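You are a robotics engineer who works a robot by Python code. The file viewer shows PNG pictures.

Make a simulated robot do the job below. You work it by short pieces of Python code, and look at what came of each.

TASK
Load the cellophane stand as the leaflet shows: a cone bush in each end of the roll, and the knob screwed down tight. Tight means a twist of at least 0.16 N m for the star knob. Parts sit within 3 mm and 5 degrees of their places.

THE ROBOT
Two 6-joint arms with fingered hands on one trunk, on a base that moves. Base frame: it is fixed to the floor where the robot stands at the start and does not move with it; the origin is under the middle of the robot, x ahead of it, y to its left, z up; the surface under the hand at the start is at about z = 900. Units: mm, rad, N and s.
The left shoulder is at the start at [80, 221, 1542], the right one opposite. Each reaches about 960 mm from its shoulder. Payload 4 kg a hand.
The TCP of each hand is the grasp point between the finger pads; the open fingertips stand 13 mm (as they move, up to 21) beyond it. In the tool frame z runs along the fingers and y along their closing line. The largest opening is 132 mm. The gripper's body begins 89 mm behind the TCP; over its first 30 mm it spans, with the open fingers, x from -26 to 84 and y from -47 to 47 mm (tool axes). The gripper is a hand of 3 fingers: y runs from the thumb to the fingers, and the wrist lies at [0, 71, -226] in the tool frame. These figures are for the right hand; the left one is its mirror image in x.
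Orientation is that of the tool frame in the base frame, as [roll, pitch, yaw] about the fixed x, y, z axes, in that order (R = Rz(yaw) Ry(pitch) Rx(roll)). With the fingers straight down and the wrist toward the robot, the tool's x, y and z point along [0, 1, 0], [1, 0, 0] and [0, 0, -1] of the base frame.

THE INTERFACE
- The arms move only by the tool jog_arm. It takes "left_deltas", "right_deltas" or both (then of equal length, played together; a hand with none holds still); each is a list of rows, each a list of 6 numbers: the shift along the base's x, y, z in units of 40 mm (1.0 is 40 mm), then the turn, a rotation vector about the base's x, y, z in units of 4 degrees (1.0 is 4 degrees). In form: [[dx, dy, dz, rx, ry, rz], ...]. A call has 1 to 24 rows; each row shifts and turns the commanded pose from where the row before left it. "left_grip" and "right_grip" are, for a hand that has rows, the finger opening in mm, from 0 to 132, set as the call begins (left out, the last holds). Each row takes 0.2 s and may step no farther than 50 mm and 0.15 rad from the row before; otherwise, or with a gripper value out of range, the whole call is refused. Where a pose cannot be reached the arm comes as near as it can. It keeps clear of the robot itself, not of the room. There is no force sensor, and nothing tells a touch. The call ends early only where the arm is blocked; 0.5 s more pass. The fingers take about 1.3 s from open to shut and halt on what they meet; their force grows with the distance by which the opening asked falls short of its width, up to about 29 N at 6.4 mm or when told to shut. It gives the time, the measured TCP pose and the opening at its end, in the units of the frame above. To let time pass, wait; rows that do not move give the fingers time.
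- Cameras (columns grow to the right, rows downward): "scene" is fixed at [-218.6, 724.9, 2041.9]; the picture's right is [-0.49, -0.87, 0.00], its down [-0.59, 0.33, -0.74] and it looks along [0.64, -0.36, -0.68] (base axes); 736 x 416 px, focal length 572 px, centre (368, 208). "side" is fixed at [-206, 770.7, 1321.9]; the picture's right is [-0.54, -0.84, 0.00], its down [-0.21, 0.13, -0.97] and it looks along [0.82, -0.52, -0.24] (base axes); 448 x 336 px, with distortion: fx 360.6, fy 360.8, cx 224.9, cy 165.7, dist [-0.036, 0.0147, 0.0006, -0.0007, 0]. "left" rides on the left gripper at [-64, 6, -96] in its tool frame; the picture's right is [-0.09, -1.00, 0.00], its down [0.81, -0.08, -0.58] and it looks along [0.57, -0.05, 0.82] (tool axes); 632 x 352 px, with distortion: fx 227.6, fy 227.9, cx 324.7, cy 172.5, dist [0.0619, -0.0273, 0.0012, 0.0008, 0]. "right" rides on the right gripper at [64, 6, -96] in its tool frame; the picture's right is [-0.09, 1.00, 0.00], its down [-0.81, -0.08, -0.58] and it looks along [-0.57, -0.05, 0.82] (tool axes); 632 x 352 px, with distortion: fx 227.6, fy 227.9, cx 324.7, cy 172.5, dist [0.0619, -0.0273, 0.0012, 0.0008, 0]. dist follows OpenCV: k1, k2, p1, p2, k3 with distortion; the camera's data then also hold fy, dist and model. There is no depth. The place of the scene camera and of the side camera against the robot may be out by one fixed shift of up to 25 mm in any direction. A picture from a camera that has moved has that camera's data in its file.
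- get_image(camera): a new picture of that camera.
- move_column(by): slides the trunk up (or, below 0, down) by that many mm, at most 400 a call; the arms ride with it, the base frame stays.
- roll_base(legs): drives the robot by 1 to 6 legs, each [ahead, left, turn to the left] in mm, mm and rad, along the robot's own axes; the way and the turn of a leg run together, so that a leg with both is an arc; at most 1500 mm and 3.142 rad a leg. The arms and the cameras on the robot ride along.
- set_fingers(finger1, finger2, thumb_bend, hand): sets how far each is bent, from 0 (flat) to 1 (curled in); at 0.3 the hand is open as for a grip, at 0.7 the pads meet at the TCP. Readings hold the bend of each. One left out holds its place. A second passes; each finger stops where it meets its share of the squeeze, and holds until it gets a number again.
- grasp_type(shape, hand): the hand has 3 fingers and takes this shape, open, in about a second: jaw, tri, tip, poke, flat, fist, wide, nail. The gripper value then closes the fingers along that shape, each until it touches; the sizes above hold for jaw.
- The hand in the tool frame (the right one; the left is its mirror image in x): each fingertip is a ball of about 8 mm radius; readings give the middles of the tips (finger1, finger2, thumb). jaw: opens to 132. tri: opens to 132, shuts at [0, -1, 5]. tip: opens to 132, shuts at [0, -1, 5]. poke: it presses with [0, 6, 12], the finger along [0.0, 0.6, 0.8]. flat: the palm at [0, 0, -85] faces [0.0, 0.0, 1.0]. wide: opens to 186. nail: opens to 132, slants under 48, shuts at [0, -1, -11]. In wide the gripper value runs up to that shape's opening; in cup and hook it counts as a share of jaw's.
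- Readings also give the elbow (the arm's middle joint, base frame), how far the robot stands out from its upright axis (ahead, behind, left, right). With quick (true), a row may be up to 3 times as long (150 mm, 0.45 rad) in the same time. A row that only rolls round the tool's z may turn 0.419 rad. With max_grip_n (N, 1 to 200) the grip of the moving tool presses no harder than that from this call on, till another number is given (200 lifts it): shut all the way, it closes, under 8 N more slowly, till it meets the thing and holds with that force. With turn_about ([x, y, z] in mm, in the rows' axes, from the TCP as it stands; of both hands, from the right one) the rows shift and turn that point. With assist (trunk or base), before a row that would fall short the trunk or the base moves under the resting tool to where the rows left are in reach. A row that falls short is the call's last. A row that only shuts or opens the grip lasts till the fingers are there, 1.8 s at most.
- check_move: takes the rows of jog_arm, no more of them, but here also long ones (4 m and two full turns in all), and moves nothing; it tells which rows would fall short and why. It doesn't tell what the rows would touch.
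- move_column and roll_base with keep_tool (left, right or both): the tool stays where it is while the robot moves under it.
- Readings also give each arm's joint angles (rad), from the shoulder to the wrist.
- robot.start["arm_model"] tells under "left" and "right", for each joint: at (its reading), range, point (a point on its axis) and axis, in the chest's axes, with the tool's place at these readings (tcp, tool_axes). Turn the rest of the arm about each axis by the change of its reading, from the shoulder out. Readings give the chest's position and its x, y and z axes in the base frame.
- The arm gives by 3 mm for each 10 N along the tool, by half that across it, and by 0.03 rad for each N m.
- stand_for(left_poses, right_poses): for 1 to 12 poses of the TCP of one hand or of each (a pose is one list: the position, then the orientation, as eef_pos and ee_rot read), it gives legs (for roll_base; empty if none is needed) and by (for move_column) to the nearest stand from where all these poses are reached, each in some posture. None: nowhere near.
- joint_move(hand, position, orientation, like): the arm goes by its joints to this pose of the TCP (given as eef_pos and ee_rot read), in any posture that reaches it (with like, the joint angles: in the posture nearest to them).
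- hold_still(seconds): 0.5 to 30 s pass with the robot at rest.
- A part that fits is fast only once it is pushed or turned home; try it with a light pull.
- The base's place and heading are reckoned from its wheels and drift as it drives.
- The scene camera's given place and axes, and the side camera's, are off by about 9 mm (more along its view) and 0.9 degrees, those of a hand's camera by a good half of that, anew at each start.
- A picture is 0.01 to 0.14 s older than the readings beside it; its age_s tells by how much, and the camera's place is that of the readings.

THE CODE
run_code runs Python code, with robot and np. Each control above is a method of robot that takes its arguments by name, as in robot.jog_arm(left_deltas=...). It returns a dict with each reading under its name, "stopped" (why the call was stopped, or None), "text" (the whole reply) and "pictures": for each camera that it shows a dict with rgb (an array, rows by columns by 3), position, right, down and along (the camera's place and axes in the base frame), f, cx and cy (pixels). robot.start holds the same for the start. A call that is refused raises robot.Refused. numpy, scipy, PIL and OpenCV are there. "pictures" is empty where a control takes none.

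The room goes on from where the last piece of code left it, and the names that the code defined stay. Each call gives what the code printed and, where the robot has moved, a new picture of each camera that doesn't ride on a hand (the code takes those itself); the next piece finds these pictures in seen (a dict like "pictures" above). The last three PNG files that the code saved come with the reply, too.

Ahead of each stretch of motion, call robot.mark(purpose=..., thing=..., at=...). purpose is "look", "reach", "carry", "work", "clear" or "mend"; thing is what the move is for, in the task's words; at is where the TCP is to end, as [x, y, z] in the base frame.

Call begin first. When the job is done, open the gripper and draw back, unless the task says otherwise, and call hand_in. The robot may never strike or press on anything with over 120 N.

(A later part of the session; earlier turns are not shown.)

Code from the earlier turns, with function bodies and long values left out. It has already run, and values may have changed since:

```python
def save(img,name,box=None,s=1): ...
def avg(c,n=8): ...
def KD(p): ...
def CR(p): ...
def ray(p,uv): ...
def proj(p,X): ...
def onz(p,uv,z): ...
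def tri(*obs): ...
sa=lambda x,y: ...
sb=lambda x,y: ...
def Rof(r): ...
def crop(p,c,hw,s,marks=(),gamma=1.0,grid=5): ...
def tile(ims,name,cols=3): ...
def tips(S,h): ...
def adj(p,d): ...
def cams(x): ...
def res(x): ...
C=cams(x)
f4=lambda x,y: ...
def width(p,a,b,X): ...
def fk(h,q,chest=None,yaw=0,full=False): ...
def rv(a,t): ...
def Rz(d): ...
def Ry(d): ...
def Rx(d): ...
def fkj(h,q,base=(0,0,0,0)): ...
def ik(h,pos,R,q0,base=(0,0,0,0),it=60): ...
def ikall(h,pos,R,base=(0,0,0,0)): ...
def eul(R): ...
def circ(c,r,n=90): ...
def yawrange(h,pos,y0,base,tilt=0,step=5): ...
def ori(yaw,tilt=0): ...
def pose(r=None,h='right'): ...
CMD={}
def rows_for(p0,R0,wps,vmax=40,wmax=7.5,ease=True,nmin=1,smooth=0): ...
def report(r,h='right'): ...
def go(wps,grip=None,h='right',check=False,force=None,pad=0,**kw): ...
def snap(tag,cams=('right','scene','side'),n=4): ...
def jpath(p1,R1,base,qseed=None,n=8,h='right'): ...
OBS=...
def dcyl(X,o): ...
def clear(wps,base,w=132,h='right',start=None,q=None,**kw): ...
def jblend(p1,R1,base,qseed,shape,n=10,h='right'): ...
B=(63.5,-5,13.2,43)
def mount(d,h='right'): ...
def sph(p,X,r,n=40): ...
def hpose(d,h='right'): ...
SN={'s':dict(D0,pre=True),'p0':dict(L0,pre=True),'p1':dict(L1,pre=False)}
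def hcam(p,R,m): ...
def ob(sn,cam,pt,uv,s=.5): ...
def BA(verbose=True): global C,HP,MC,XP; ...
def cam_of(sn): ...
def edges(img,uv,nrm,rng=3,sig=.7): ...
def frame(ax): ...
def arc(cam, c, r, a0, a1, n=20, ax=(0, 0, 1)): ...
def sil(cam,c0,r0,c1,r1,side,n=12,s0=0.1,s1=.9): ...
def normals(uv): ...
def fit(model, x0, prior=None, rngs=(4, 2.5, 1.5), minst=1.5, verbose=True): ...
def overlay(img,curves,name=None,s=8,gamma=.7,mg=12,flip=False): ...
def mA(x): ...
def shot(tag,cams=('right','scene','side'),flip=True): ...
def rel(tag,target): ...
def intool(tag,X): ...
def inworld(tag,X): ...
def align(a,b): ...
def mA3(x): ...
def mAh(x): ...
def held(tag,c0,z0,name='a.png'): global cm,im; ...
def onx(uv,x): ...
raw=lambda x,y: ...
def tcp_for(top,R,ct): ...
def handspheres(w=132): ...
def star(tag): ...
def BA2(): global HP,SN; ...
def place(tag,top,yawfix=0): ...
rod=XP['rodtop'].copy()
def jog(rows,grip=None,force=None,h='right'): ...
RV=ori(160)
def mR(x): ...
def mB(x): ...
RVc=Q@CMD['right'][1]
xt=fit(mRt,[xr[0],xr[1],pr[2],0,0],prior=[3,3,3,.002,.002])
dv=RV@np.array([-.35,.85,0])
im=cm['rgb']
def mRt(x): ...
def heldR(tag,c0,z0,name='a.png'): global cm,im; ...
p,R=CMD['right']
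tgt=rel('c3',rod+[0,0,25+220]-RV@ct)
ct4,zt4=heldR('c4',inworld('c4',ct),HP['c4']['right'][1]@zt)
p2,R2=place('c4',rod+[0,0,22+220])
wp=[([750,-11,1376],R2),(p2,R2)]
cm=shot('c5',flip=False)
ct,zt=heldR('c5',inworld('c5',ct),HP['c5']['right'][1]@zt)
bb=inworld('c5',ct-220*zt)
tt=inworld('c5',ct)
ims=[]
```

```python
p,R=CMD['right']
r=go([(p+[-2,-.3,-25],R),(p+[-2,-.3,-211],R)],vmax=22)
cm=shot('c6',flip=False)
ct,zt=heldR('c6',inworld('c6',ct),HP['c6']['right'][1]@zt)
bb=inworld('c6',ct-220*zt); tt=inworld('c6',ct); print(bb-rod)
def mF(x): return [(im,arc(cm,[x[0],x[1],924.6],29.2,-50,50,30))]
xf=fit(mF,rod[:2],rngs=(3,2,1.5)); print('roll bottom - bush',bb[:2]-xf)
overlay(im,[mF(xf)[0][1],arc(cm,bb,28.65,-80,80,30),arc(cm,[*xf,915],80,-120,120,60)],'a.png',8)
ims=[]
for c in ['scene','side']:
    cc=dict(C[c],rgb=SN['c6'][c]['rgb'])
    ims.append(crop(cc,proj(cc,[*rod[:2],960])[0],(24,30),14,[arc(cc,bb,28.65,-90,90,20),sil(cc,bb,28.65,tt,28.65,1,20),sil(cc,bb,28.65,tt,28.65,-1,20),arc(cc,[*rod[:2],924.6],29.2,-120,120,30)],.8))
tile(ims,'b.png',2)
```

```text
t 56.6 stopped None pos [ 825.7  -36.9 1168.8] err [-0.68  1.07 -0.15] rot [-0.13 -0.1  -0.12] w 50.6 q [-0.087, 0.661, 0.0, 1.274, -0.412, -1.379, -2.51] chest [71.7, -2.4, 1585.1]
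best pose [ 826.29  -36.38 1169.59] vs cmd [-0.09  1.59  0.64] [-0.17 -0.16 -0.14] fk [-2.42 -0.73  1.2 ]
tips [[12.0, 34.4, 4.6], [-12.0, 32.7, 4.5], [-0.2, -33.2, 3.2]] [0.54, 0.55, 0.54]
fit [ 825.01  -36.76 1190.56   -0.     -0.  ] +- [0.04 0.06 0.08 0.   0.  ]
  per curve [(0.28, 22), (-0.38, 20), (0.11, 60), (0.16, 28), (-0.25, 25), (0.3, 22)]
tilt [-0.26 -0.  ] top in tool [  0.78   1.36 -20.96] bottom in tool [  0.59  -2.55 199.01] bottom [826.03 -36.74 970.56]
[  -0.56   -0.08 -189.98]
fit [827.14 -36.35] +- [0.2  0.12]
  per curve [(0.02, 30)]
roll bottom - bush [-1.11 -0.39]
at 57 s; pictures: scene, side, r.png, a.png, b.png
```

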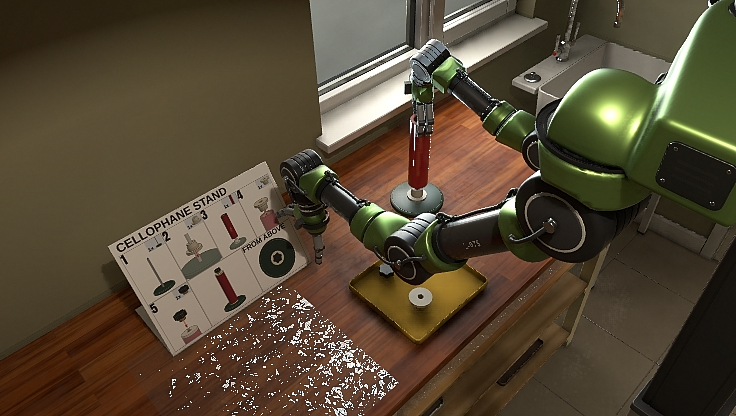

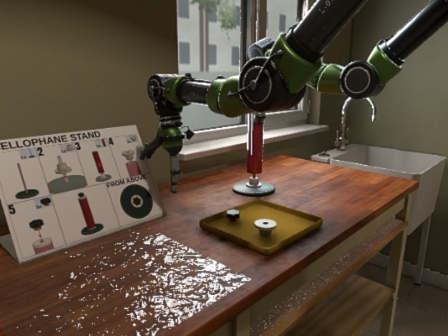

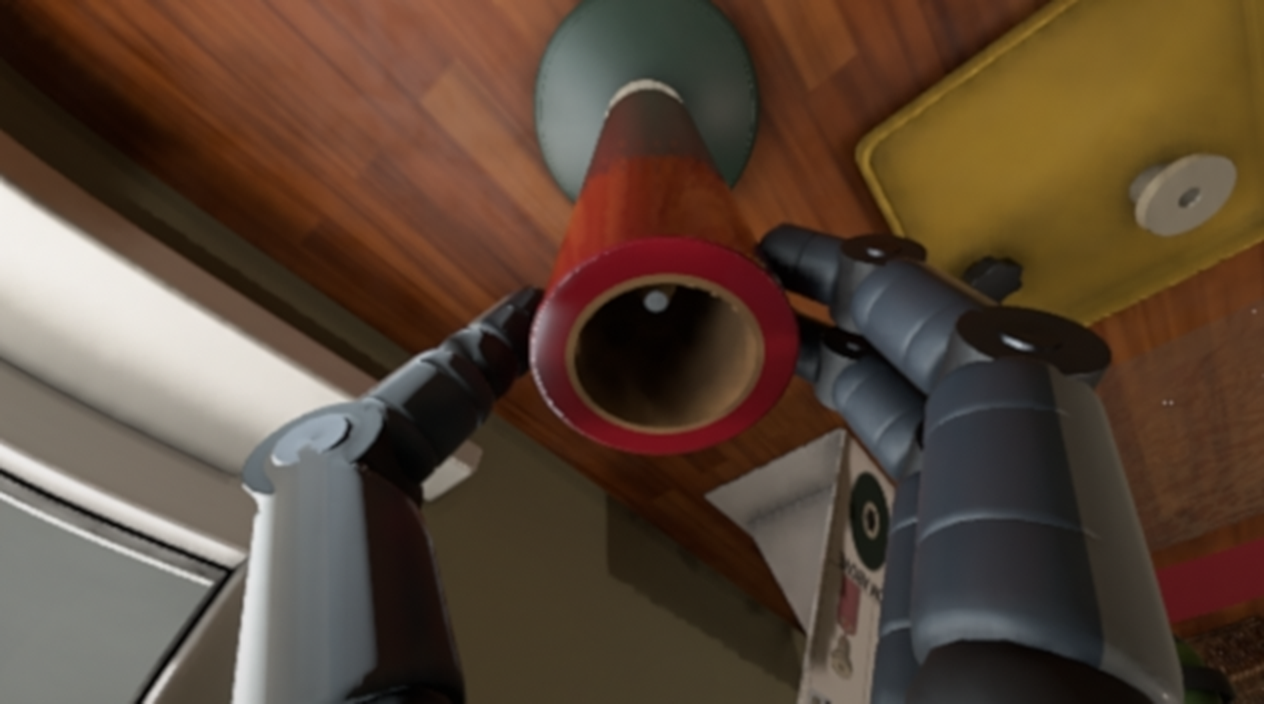

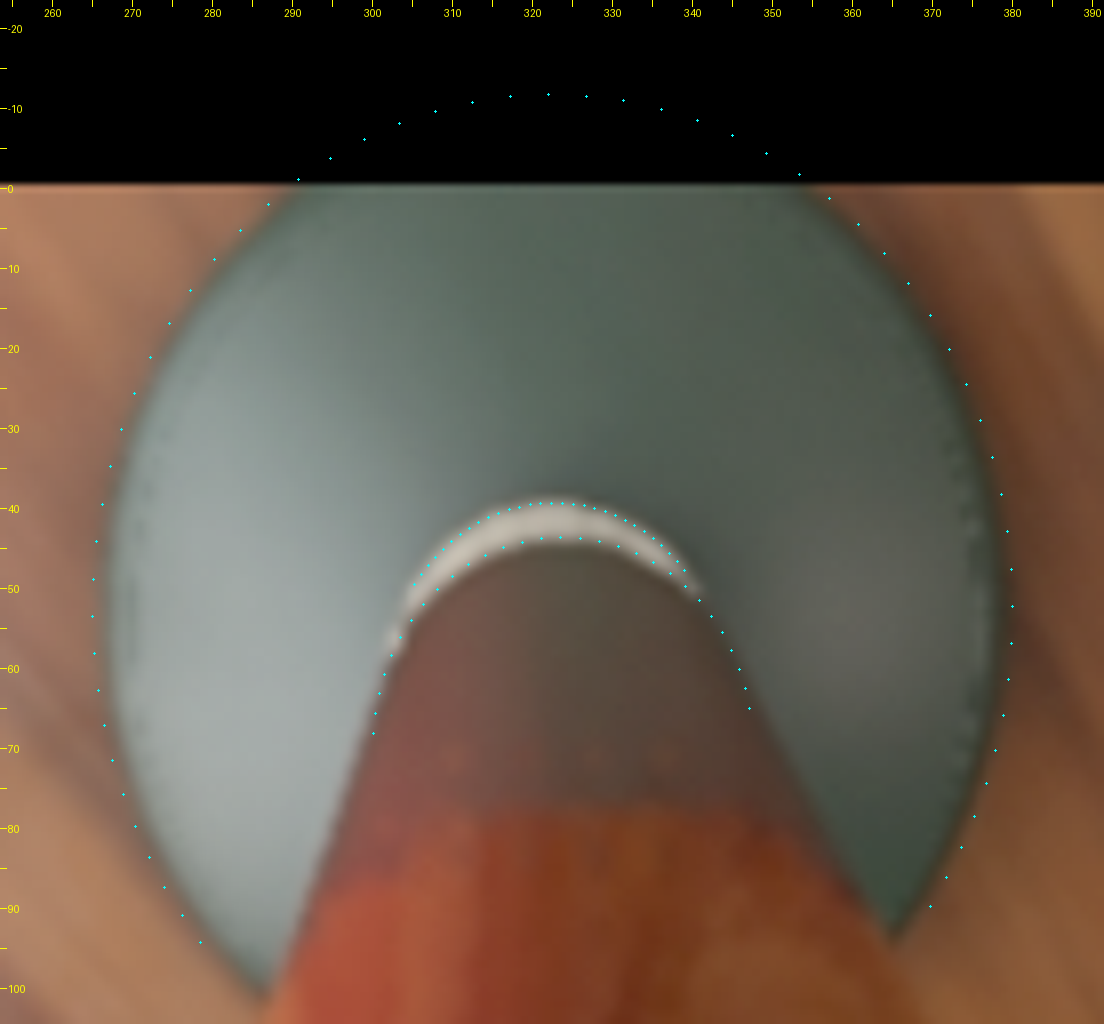

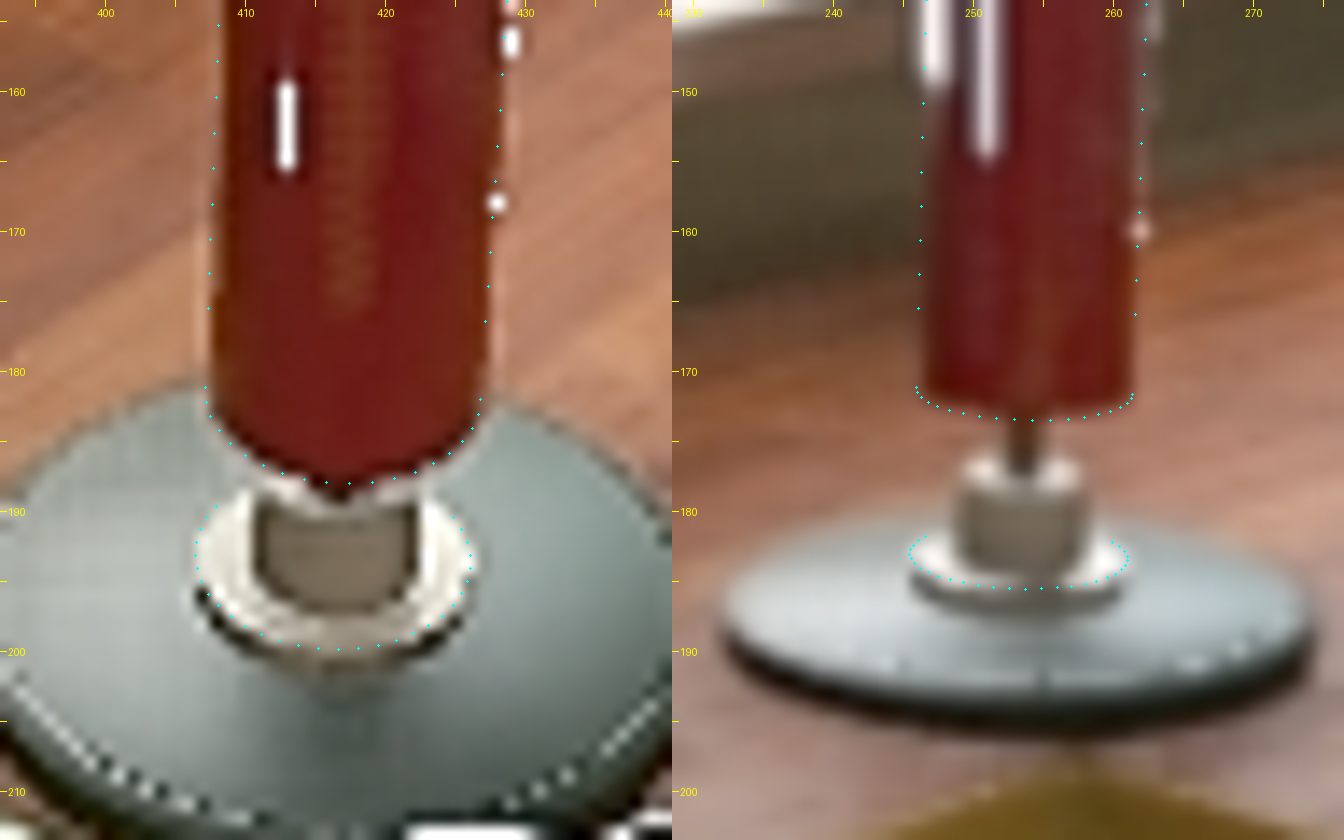

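```python
X=onz(cm,(327.4,150.2),rod[2]); print('rod tip here',X,'roll top',tt)
dx,dy=1.4,0.4
r=jog([[dx/80,dy/80,-7/40,0,0,0],[dx/80,dy/80,-9/40,0,0,0]]+[[0,0,-d/40,0,0,0] for d in (6,5,5,5,4,3,2)])
cm=shot('c7',flip=False)
ct7,zt7=heldR('c7',inworld('c7',ct),HP['c7']['right'][1]@zt); print(ct7-ct)
bb=inworld('c7',ct7-220*zt7); tt=inworld('c7',ct7)
ims=[]
for c in ['scene','side']:
    cc=dict(C[c],rgb=SN['c7'][c]['rgb'])
    ims.append(crop(cc,proj(cc,[*rod[:2],940])[0],(24,24),14,[arc(cc,[*rod[:2],924.6],29.2,-90,90,20)],.8))
tile(ims,'b.png',2)
```

```text
rod tip here [ 826.77  -36.01 1160.54] roll top [ 825.01  -36.76 1190.56]
t 59.0 stopped None pos [ 827.1  -36.5 1123. ] err [-0.68  1.07  0.05] rot [-0.17 -0.21 -0.06] w 50.1 q [-0.089, 0.635, 0.0, 1.183, -0.424, -1.271, -2.459] chest [71.6, -2.4, 1585.1]
best pose [ 827.84  -36.55 1123.17] vs cmd [0.05 1.02 0.22] [-0.15 -0.25 -0.07] fk [-3.26  0.55  1.1 ]
tips [[11.6, 32.5, 4.8], [-12.0, 32.7, 4.5], [-0.2, -33.7, 3.8]] [0.55, 0.55, 0.55]
fit [ 827.05  -37.27 1143.82   -0.     -0.  ] +- [0.04 0.06 0.09 0.   0.  ]
  per curve [(0.2, 22), (-0.4, 15), (0.05, 59), (0.13, 28), (-0.26, 25), (0.15, 25)]
tilt [-0.1  -0.26] top in tool [  0.91   0.74 -20.65] bottom in tool [  0.22  -1.93 199.34] bottom [827.44 -36.27 923.83]
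[ 0.13 -0.61  0.31]
at 59 s; pictures: scene, side, r.png, a.png, b.png
```

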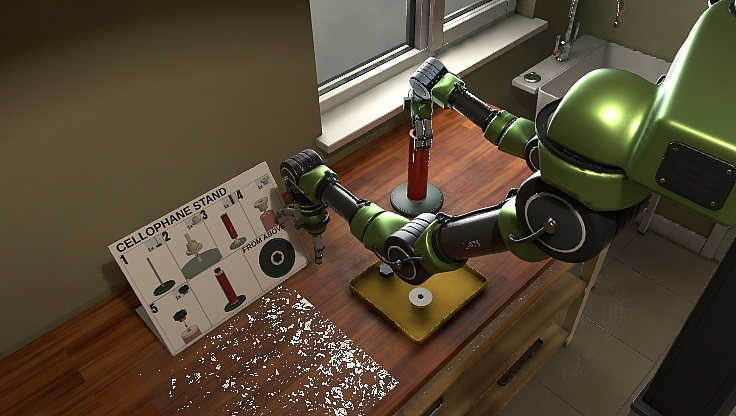

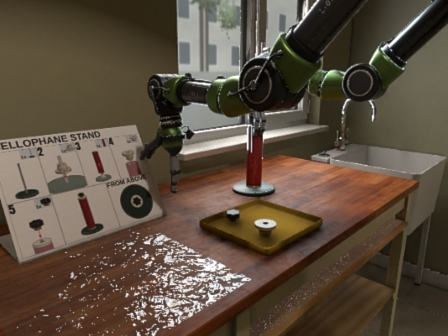

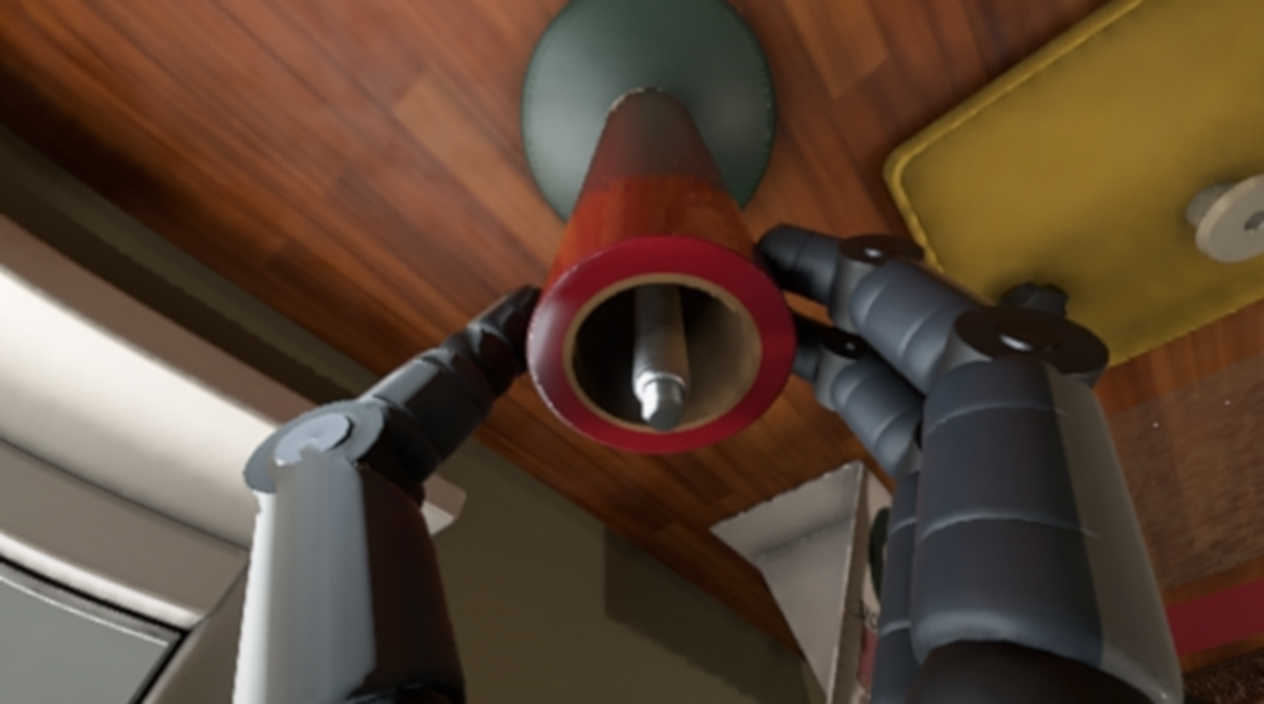

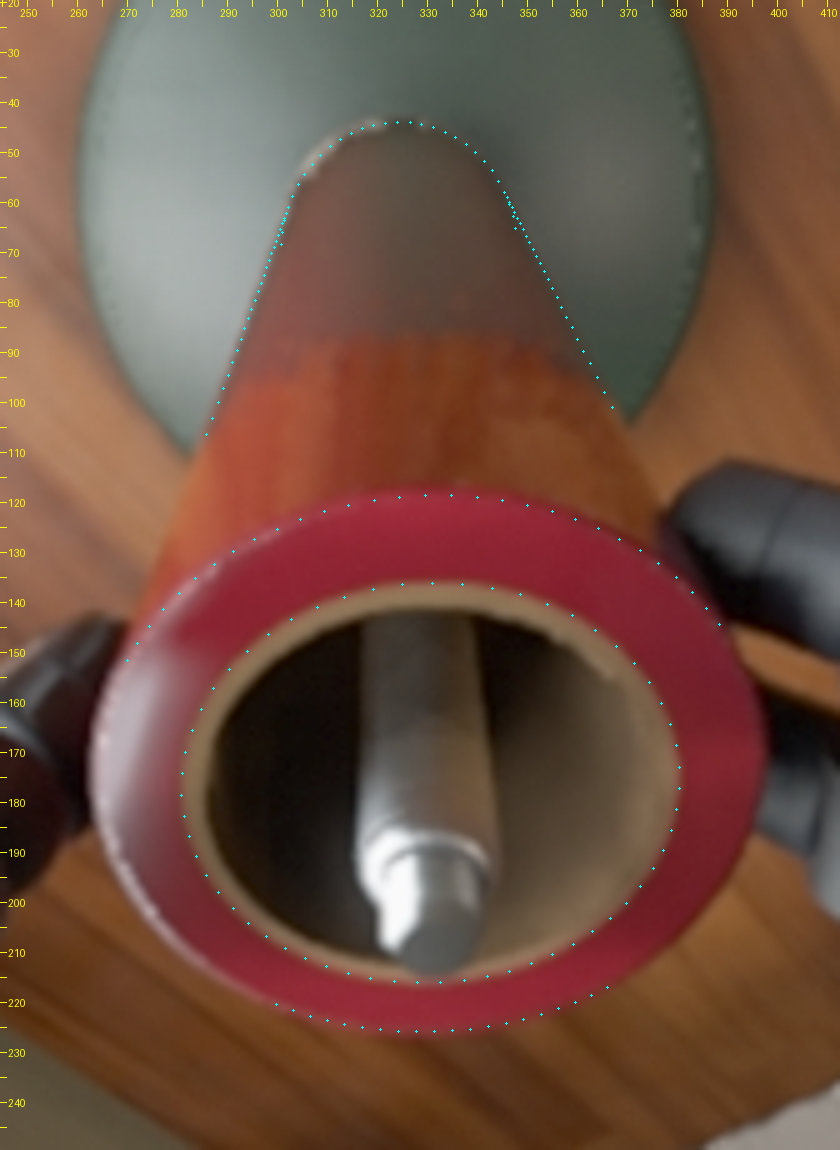

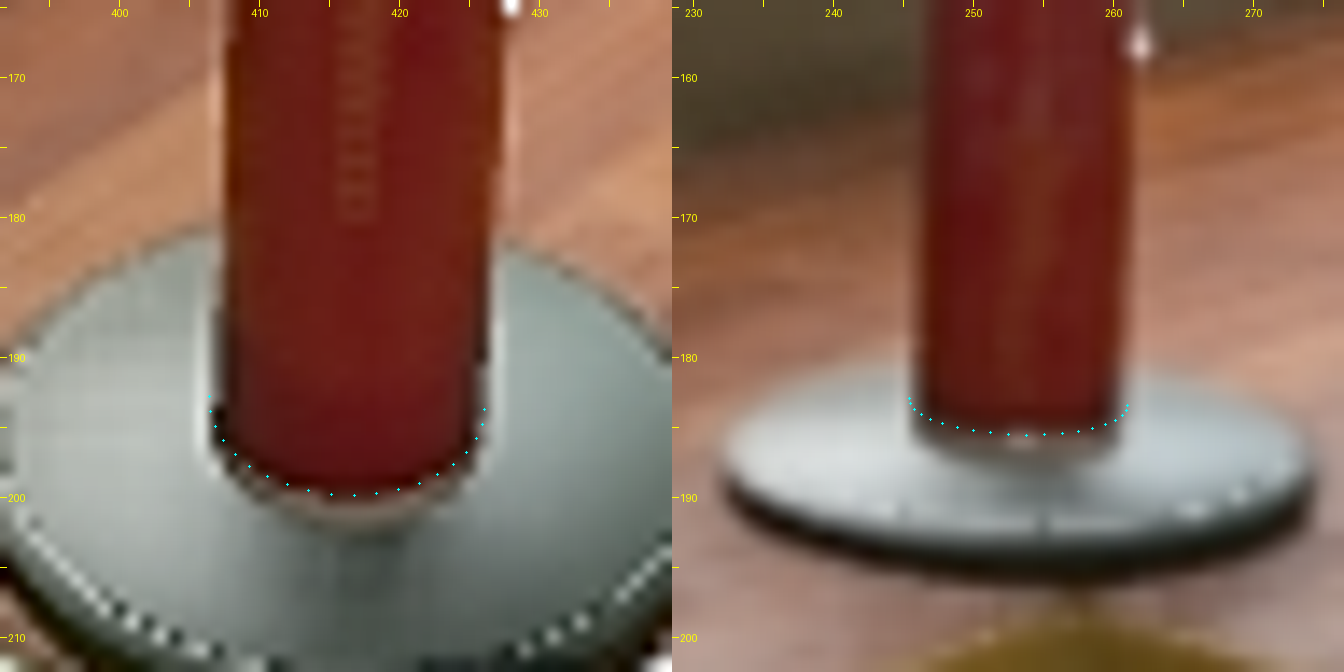

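```python
robot.mark(purpose='work',thing='roll',at=(CMD['right'][0]-[0,0,2]).tolist())
r=jog([[0,0,-1.2/40,0,0,0],[0,0,-1/40,0,0,0]])
cm=shot('c8',('right',),flip=False); ct8,zt8=heldR('c8',inworld('c8',ct7),HP['c8']['right'][1]@zt7); print(ct8-ct7)
robot.mark(purpose='clear',thing='roll',at=(CMD['right'][0]+[0,0,85]).tolist())
r=jog([[0,0,1/40,0,0,0],[0]*6,[0]*6],grip=82)
cm=shot('c9',flip=False); ct9,zt9=heldR('c9',inworld('c9',ct8),HP['c9']['right'][1]@zt8); print(ct9-ct8)
tile([crop(SN[t]['right'],(331,185),(60,50),6,[],.7) for t in('c7','c8','c9')],'b.png',3)
```

```text
t 59.6 stopped None pos [ 826.7  -36.4 1122.6] err [-1.08  1.17  1.85] rot [-0.16 -0.34 -0.06] w 50.1 q [-0.087, 0.635, 0.0, 1.182, -0.424, -1.267, -2.457] chest [71.8, -2.7, 1584.3]
best pose [ 827.48  -36.43 1122.81] vs cmd [-0.31  1.14  2.06] [-0.13 -0.36 -0.07] fk [-2.19 -0.32  3.12]
tips [[11.6, 32.5, 4.8], [-12.1, 32.2, 5.0], [-0.2, -33.7, 3.8]] [0.55, 0.55, 0.55]
fit [ 826.68  -37.41 1144.08   -0.     -0.  ] +- [0.04 0.06 0.08 0.   0.  ]
  per curve [(-0.35, 25), (-0.38, 20), (0.21, 60), (-0.02, 29), (-0.15, 25), (0.12, 25)]
tilt [-0.12 -0.25] top in tool [  1.14   0.63 -21.27] bottom in tool [  0.66  -1.77 198.72] bottom [827.15 -36.45 924.08]
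[ 0.23 -0.11 -0.62]
t 61.3 stopped None pos [ 826.2  -38.  1120.6] err [-1.58 -0.43 -1.15] rot [-0.15 -0.16 -0.06] w 80.2 q [-0.087, 0.635, 0.0, 1.176, -0.424, -1.265, -2.457] chest [71.7, -2.9, 1584.2]
best pose [ 826.27  -36.98 1121.92] vs cmd [-1.51  0.59  0.17] [-0.12 -0.16 -0.09] fk [-2.8  -0.52 -0.14]
tips [[12.1, 49.3, 5.1], [-12.1, 48.6, 4.5], [0.2, -49.3, 4.3]] [0.45, 0.46, 0.46]
fit [ 826.45  -36.29 1144.83    0.      0.  ] +- [0.04 0.07 0.09 0.   0.  ]
  per curve [(-0.46, 16), (-0.18, 11), (0.12, 55), (0.07, 30), (-0.21, 25), (0.19, 25)]
tilt [0.08 0.07] top in tool [ -0.74   0.38 -22.91] bottom in tool [ -0.01  -2.43 197.07] bottom [826.14 -36.57 924.83]
[-1.88 -0.25 -1.64]
at 61 s; pictures: scene, side, r.png, a.png
```

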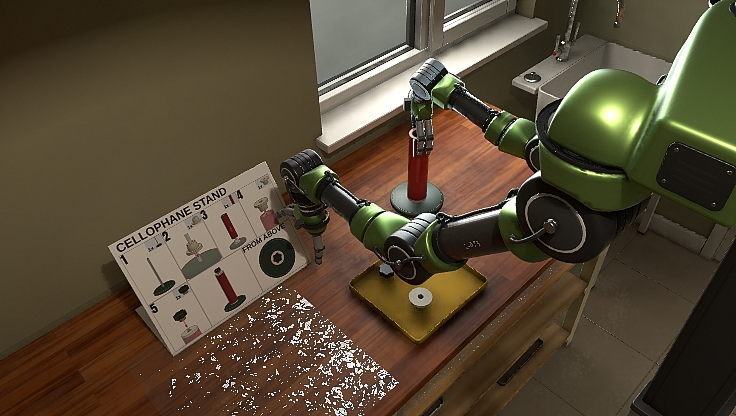

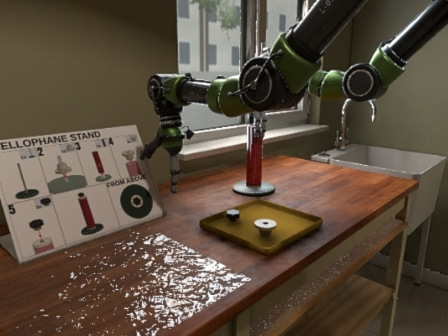

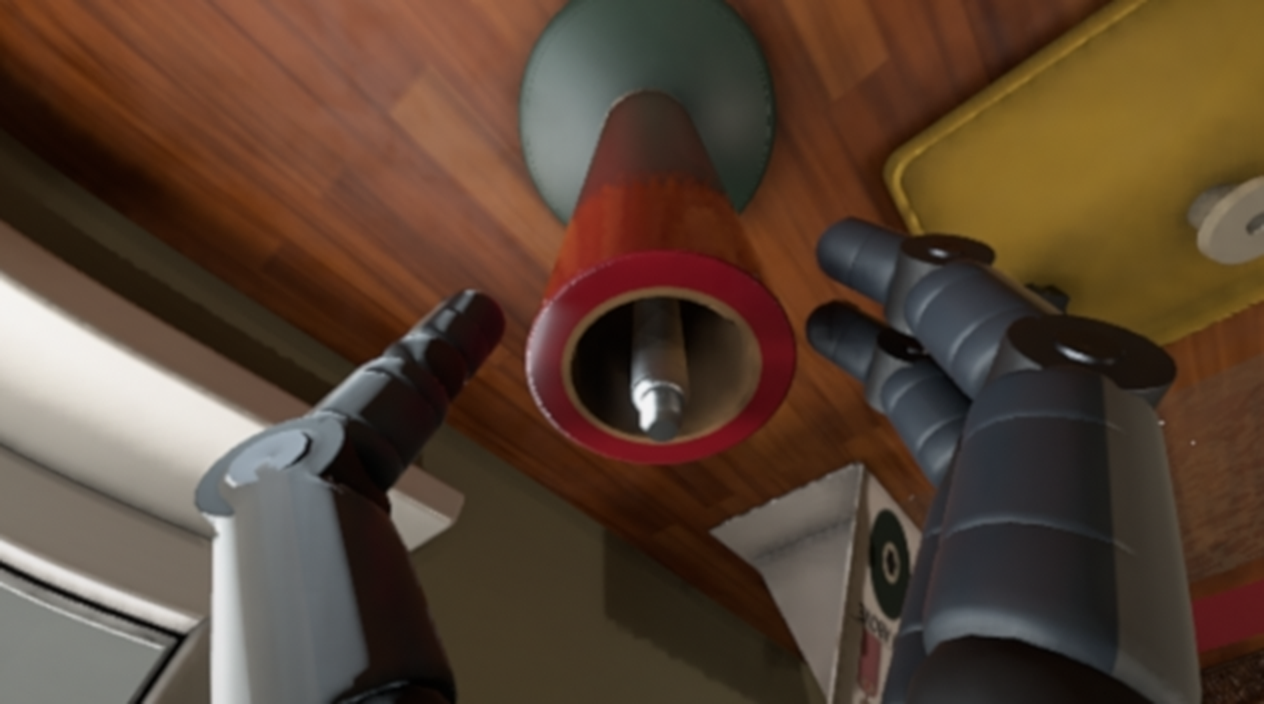

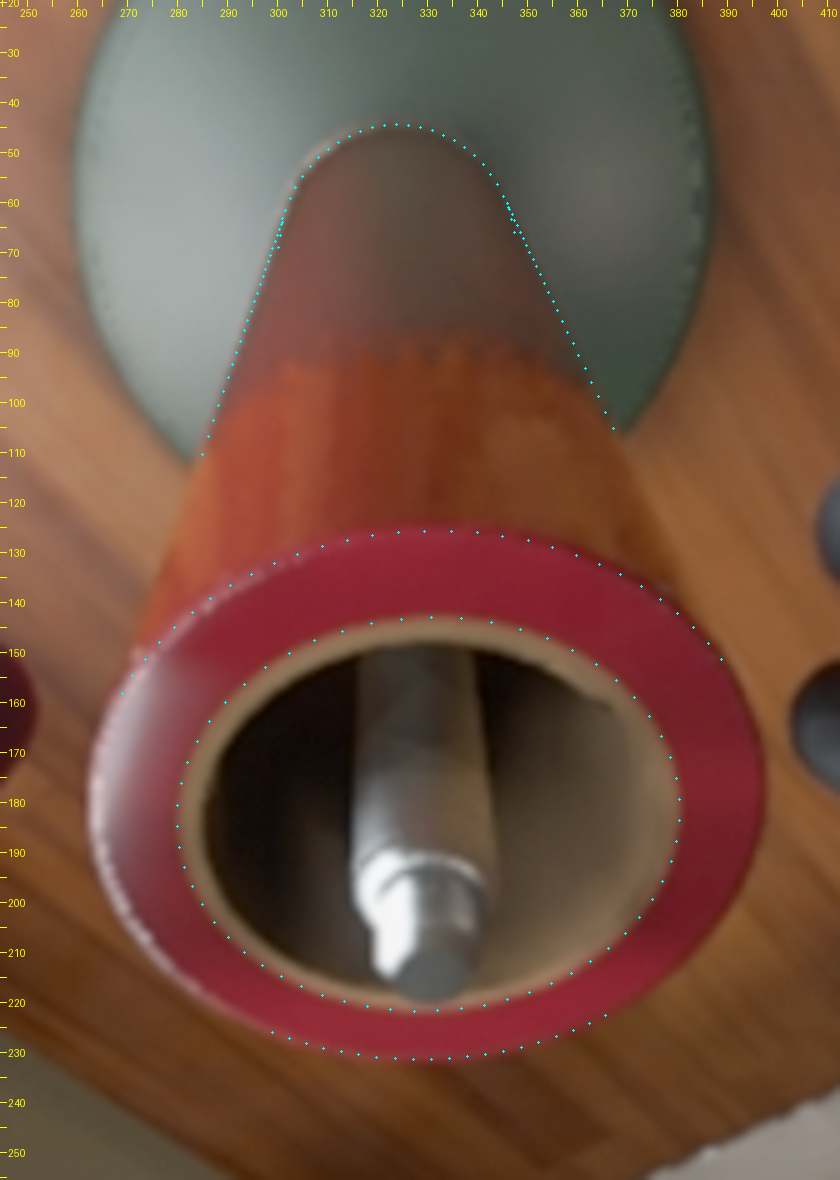

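```python
ob('c9','right','rodtop',(330.2,213.5),.6); ob('c9','right','lf_star',star('c9'),.6)
EXTRA=[]; OBS['roll']=(rod[:2],29.5,901,1145)
p,R=CMD['right']; RB=Rz(22)@RVc; cb=XP['bushB top']
wp=[(p+[0,0,70],R),([765,-10,1205],R),([640,70,1110],Rz(12)@RVc),([530,148,1020],RB),(cb+[0,0,55],RB)]
clear(wp,B,82,smooth=1); go(wp,check=True,smooth=1,vmax=35)
rows,pp_,rr=rows_for(p,R,wp,smooth=1,vmax=35); print(pp_.round())
```

```text
clearance {'rod': 29, 'stand': 192, 'B': 44, 'knob': 73, 'table': 77, 'cone': 163, 'roll': 12} unreached [] of 30 q end [-0.79  0.13  0.    1.55 -0.59 -1.3  -2.1 ]
17 rows every row is in reach
right fingertips at the last pose, as now bent (base frame): [[444.0, 158.0, 985.0], [444.0, 182.0, 985.0], [542.0, 174.0, 987.0]]
[[ 828.  -38. 1122.]
 [ 828.  -38. 1147.]
 [ 828.  -38. 1182.]
 [ 821.  -35. 1197.]
 [ 785.  -19. 1204.]
 [ 754.   -4. 1204.]
 [ 728.   11. 1193.]
 [ 704.   26. 1173.]
 [ 681.   42. 1150.]
 [ 658.   58. 1126.]
 [ 635.   74. 1106.]
 [ 611.   90. 1087.]
 [ 589.  106. 1068.]
 [ 566.  123. 1049.]
 [ 543.  139. 1030.]
 [ 519.  155. 1012.]
 [ 501.  166.  998.]
 [ 493.  172.  991.]]
at 61 s; pictures: scene, side
```

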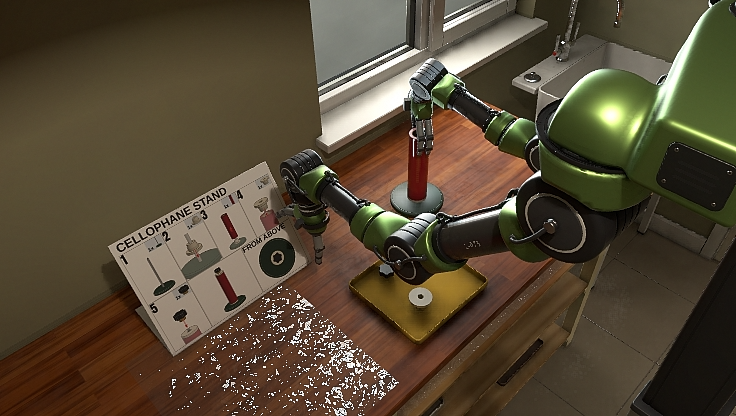

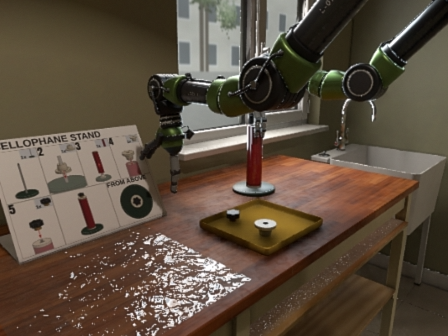

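```python
robot.mark(purpose='reach',thing='upper cone bush',at=cb.tolist())
r=go(wp,smooth=1,vmax=35)
cm=shot('d1',flip=False); im=cm['rgb']
def mB(x): return [(im,arc(cm,x[:3],29.2,-180,180,70)),(im,arc(cm,x[:3]-[0,0,8],29.2,-60,60,20))]
xb=fit(mB,cb,prior=[3,3,1.5],rngs=(5,3,1.5)); overlay(im,[c for i,c in mB(xb)],'a.png',8)
```

```text
t 65.9 stopped None pos [494.9 170.1 987.5] err [ 1.95 -1.58 -3.48] rot [-0.21  0.15  0.11] w 80.3 q [-0.787, 0.134, 0.0, 1.538, -0.59, -1.286, -2.103] chest [70.2, -1.9, 1585.1]
best pose [494.4  171.17 987.69] vs cmd [ 1.45 -0.5  -3.29] [-0.16  0.12  0.13] fk [ 1.14 -1.51 -3.41]
tips [[12.1, 49.3, 5.1], [-12.1, 48.6, 4.5], [0.2, -49.3, 4.3]] [0.45, 0.46, 0.46]
fit [493.56 173.38 934.83] +- [0.05 0.09 0.19]
  per curve [(-0.01, 61), (0.15, 15)]
at 66 s; pictures: scene, side, r.png, a.png
```

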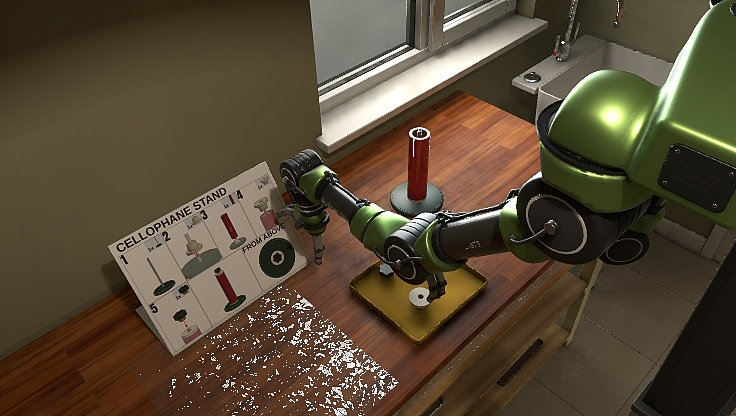

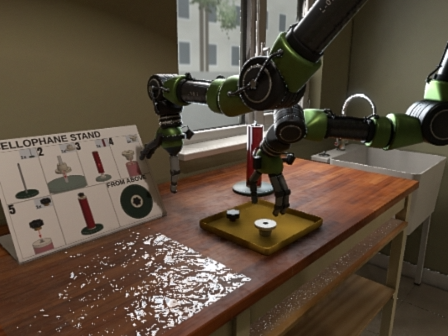

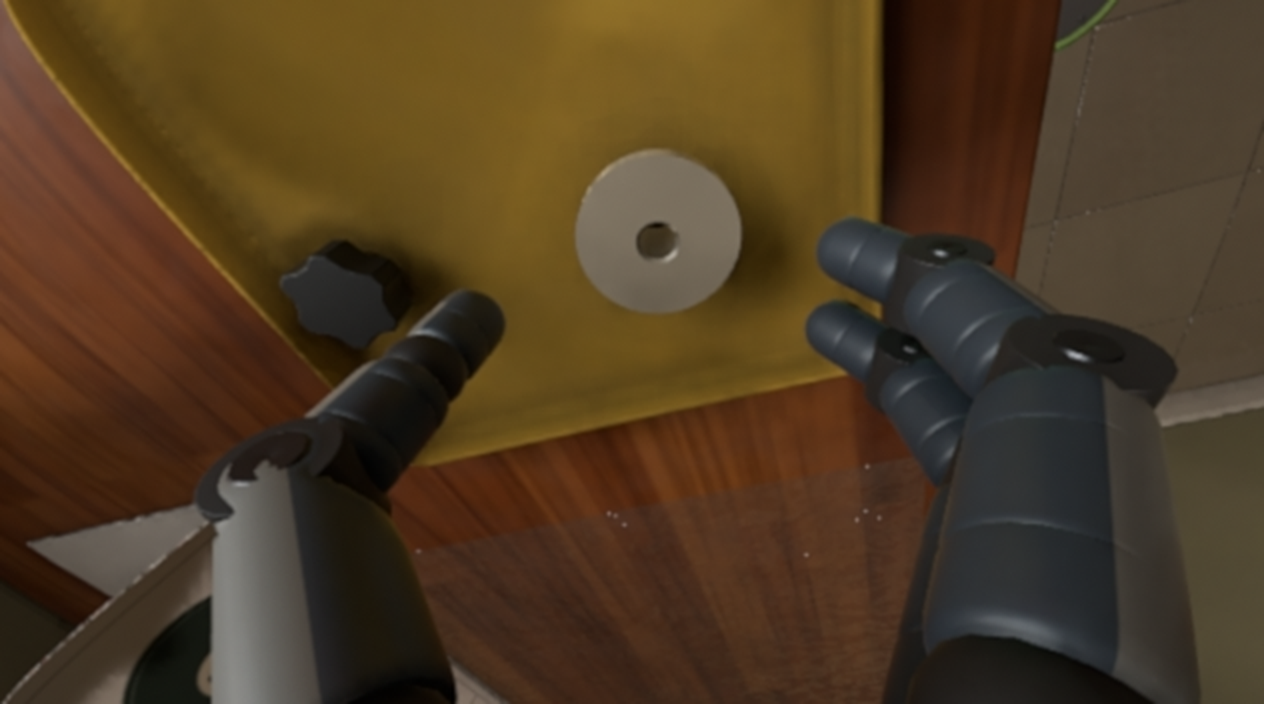

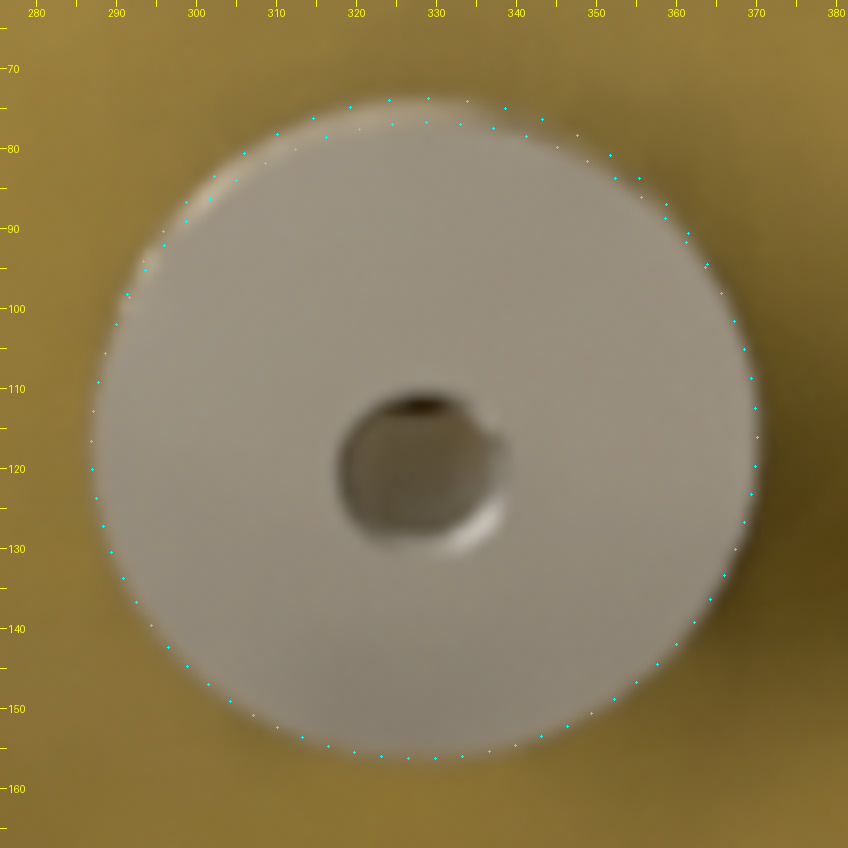

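```python
g=rel('d1',np.array([xb[0],xb[1],935.2+0.3])-HP['d1']['right'][1]@[0,0.4,0]); print(g)
r=go([(g,RB)],vmax=14,grip=69)
cm=shot('d2',flip=False); im=cm['rgb']
def mBh(x):
    c=x[:3]; z=np.array([x[3],x[4],1.]); z/=np.linalg.norm(z)
    return [(im,arc(cm,c,29.2,-180,180,90,z)),(im,arc(cm,c-8*z,29.2,-45,45,20,z))]
def heldB(tag,c0,z0,name='a.png',pt=.1):
    global cm,im
    cm=cam_of(tag); im=cm['rgb']
    xh=fit(mBh,np.r_[c0,z0[0]/z0[2],z0[1]/z0[2]],prior=[3,3,3,pt,pt],rngs=(3,2,1.5)); z=np.array([xh[3],xh[4],1.]); z/=np.linalg.norm(z)
    p,R=HP[tag]['right']; T=p+np.array(SN[tag]['r']['right_fingertips'])@R.T-xh[:3]
    print('tilt',np.degrees(xh[3:]),'top in tool',intool(tag,xh[:3]),'axis in tool',(R.T@z).round(4).tolist(),'tips vs top',T@z,'radial',np.linalg.norm(T-np.outer(T@z,z),axis=1))
    overlay(im,[c for i,c in mBh(xh)]+[arc(cm,xh[:3],7.7,-180,180,30,z)],name,7,mg=25); return intool(tag,xh[:3]),R.T@z
ct,zt=heldB('d2',xb,[0,0,1])
```

```text
[492.51 173.9  938.79]
t 67.6 stopped None pos [492.7 175.8 939. ] err [0.19 1.9  0.21] rot [-0.21  0.15  0.11] w 68.0 q [-0.794, 0.157, 0.0, 1.367, -0.623, -1.168, -2.007] chest [70.3, -1.8, 1585.1]
best pose [493.39 176.14 939.82] vs cmd [0.89 2.24 1.03] [-0.19  0.17  0.07] fk [1.29 1.44 0.22]
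tips [[12.0, 41.8, 5.3], [-12.1, 42.2, 4.6], [-0.2, -42.4, 3.8]] [0.49, 0.49, 0.49]
fit [492.37 174.17 935.74   0.     0.  ] +- [0.04 0.06 0.14 0.   0.  ]
  per curve [(-0.0, 86), (0.06, 17)]
tilt [0.07 0.26] top in tool [1.95 1.09 4.07] axis in tool [-0.0067, 0.0005, -1.0] tips vs top [-1.27 -0.41  0.26] radial [41.93 43.44 43.54]
at 68 s; pictures: scene, side, r.png, a.png
```

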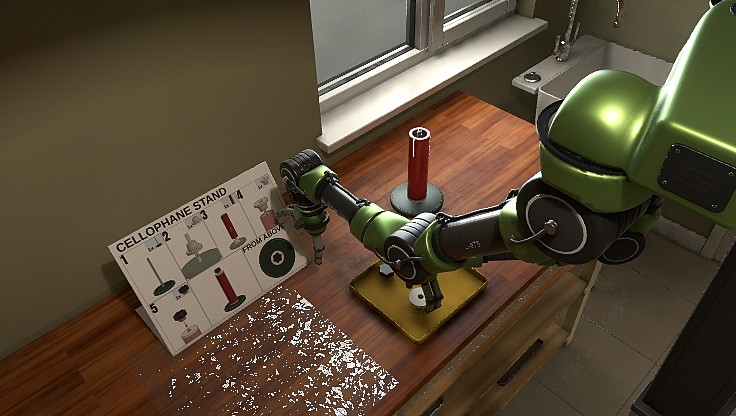

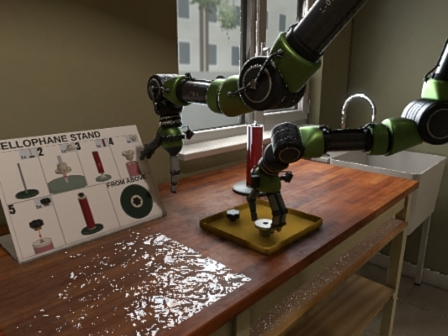

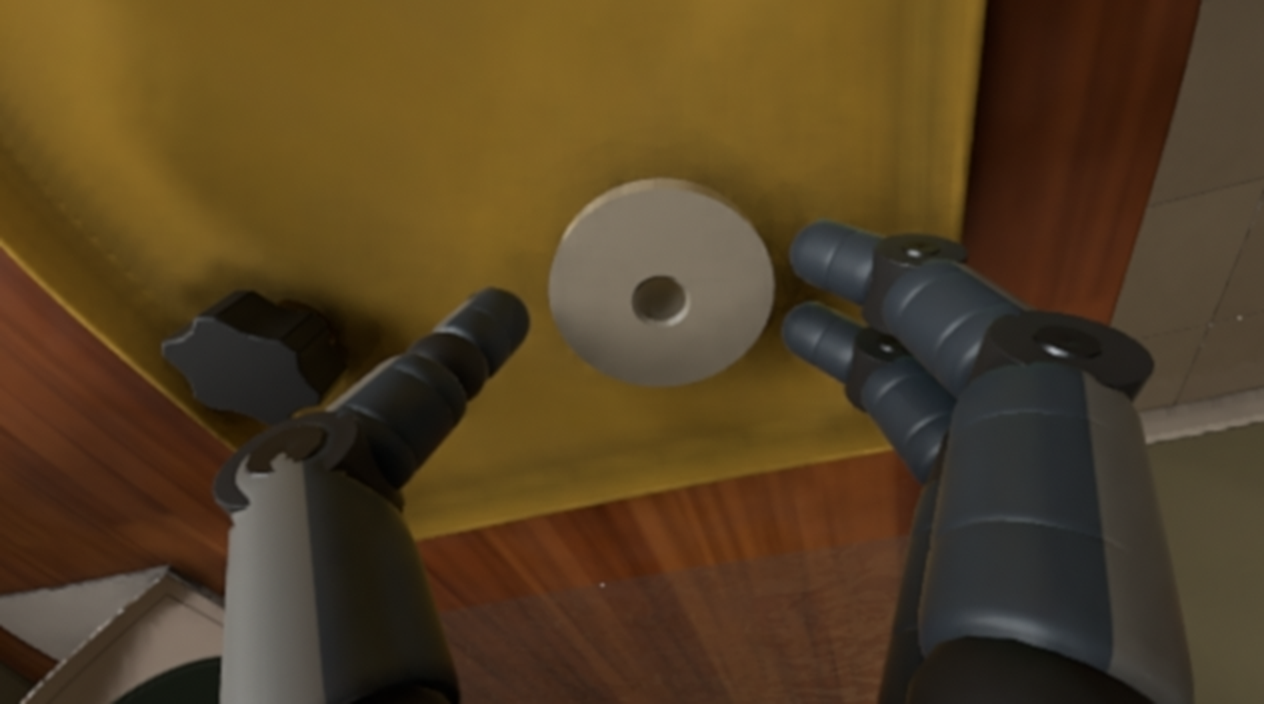

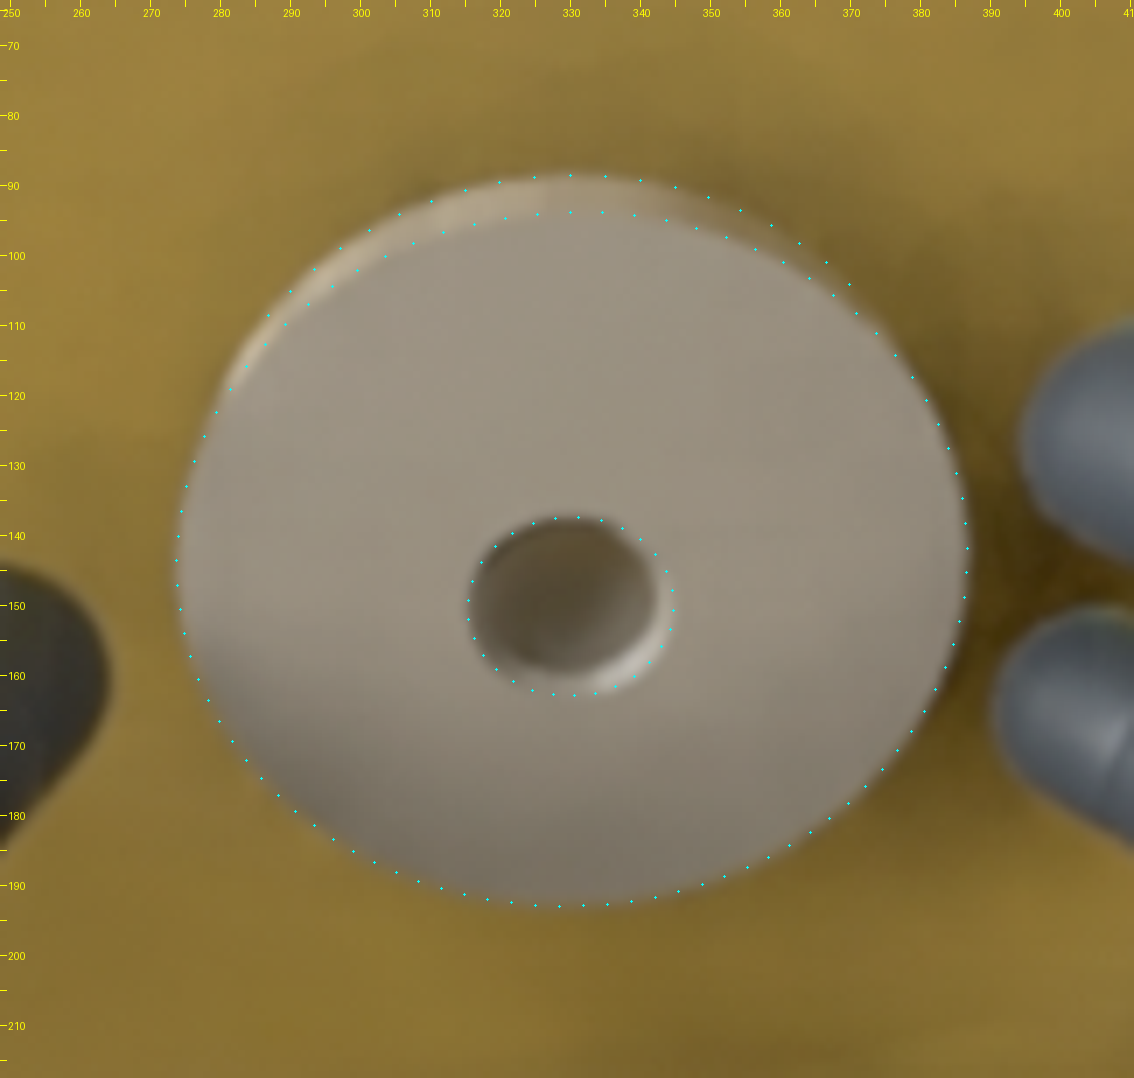

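```python
dv=HP['d2']['right'][1]@(ct-[0,0.4,-0.3]); print(dv)
r=jog([np.r_[dv/80,0,0,0]]*2)
cm=shot('d3',('right',),flip=False); ct,zt=heldB('d3',inworld('d3',[0,.4,-.3]),[0,0,1])
```

```text
[-0.63 -1.96 -4.37]
t 68.3 stopped None pos [492.  173.3 936. ] err [0.12 1.36 1.58] rot [-0.21  0.15  0.11] w 68.0 q [-0.794, 0.152, 0.0, 1.361, -0.625, -1.159, -2.0] chest [70.3, -1.9, 1585.1]
best pose [491.93 173.33 935.81] vs cmd [0.05 1.4  1.4 ] [-0.2   0.11  0.09] fk [0.51 1.42 0.34]
tips [[12.0, 41.8, 5.3], [-12.1, 42.2, 4.6], [-0.2, -42.4, 3.8]] [0.49, 0.49, 0.49]
fit [492.06 173.02 935.75  -0.     0.01] +- [0.04 0.06 0.13 0.   0.  ]
  per curve [(0.0, 88), (-0.01, 18)]
tilt [-0.01  0.29] top in tool [ 0.32 -0.12  0.06] axis in tool [-0.0071, 0.0009, -1.0] tips vs top [-5.28 -4.41 -3.77] radial [43.51 44.12 42.28]
at 68 s; pictures: scene, side, r.png, a.png
```

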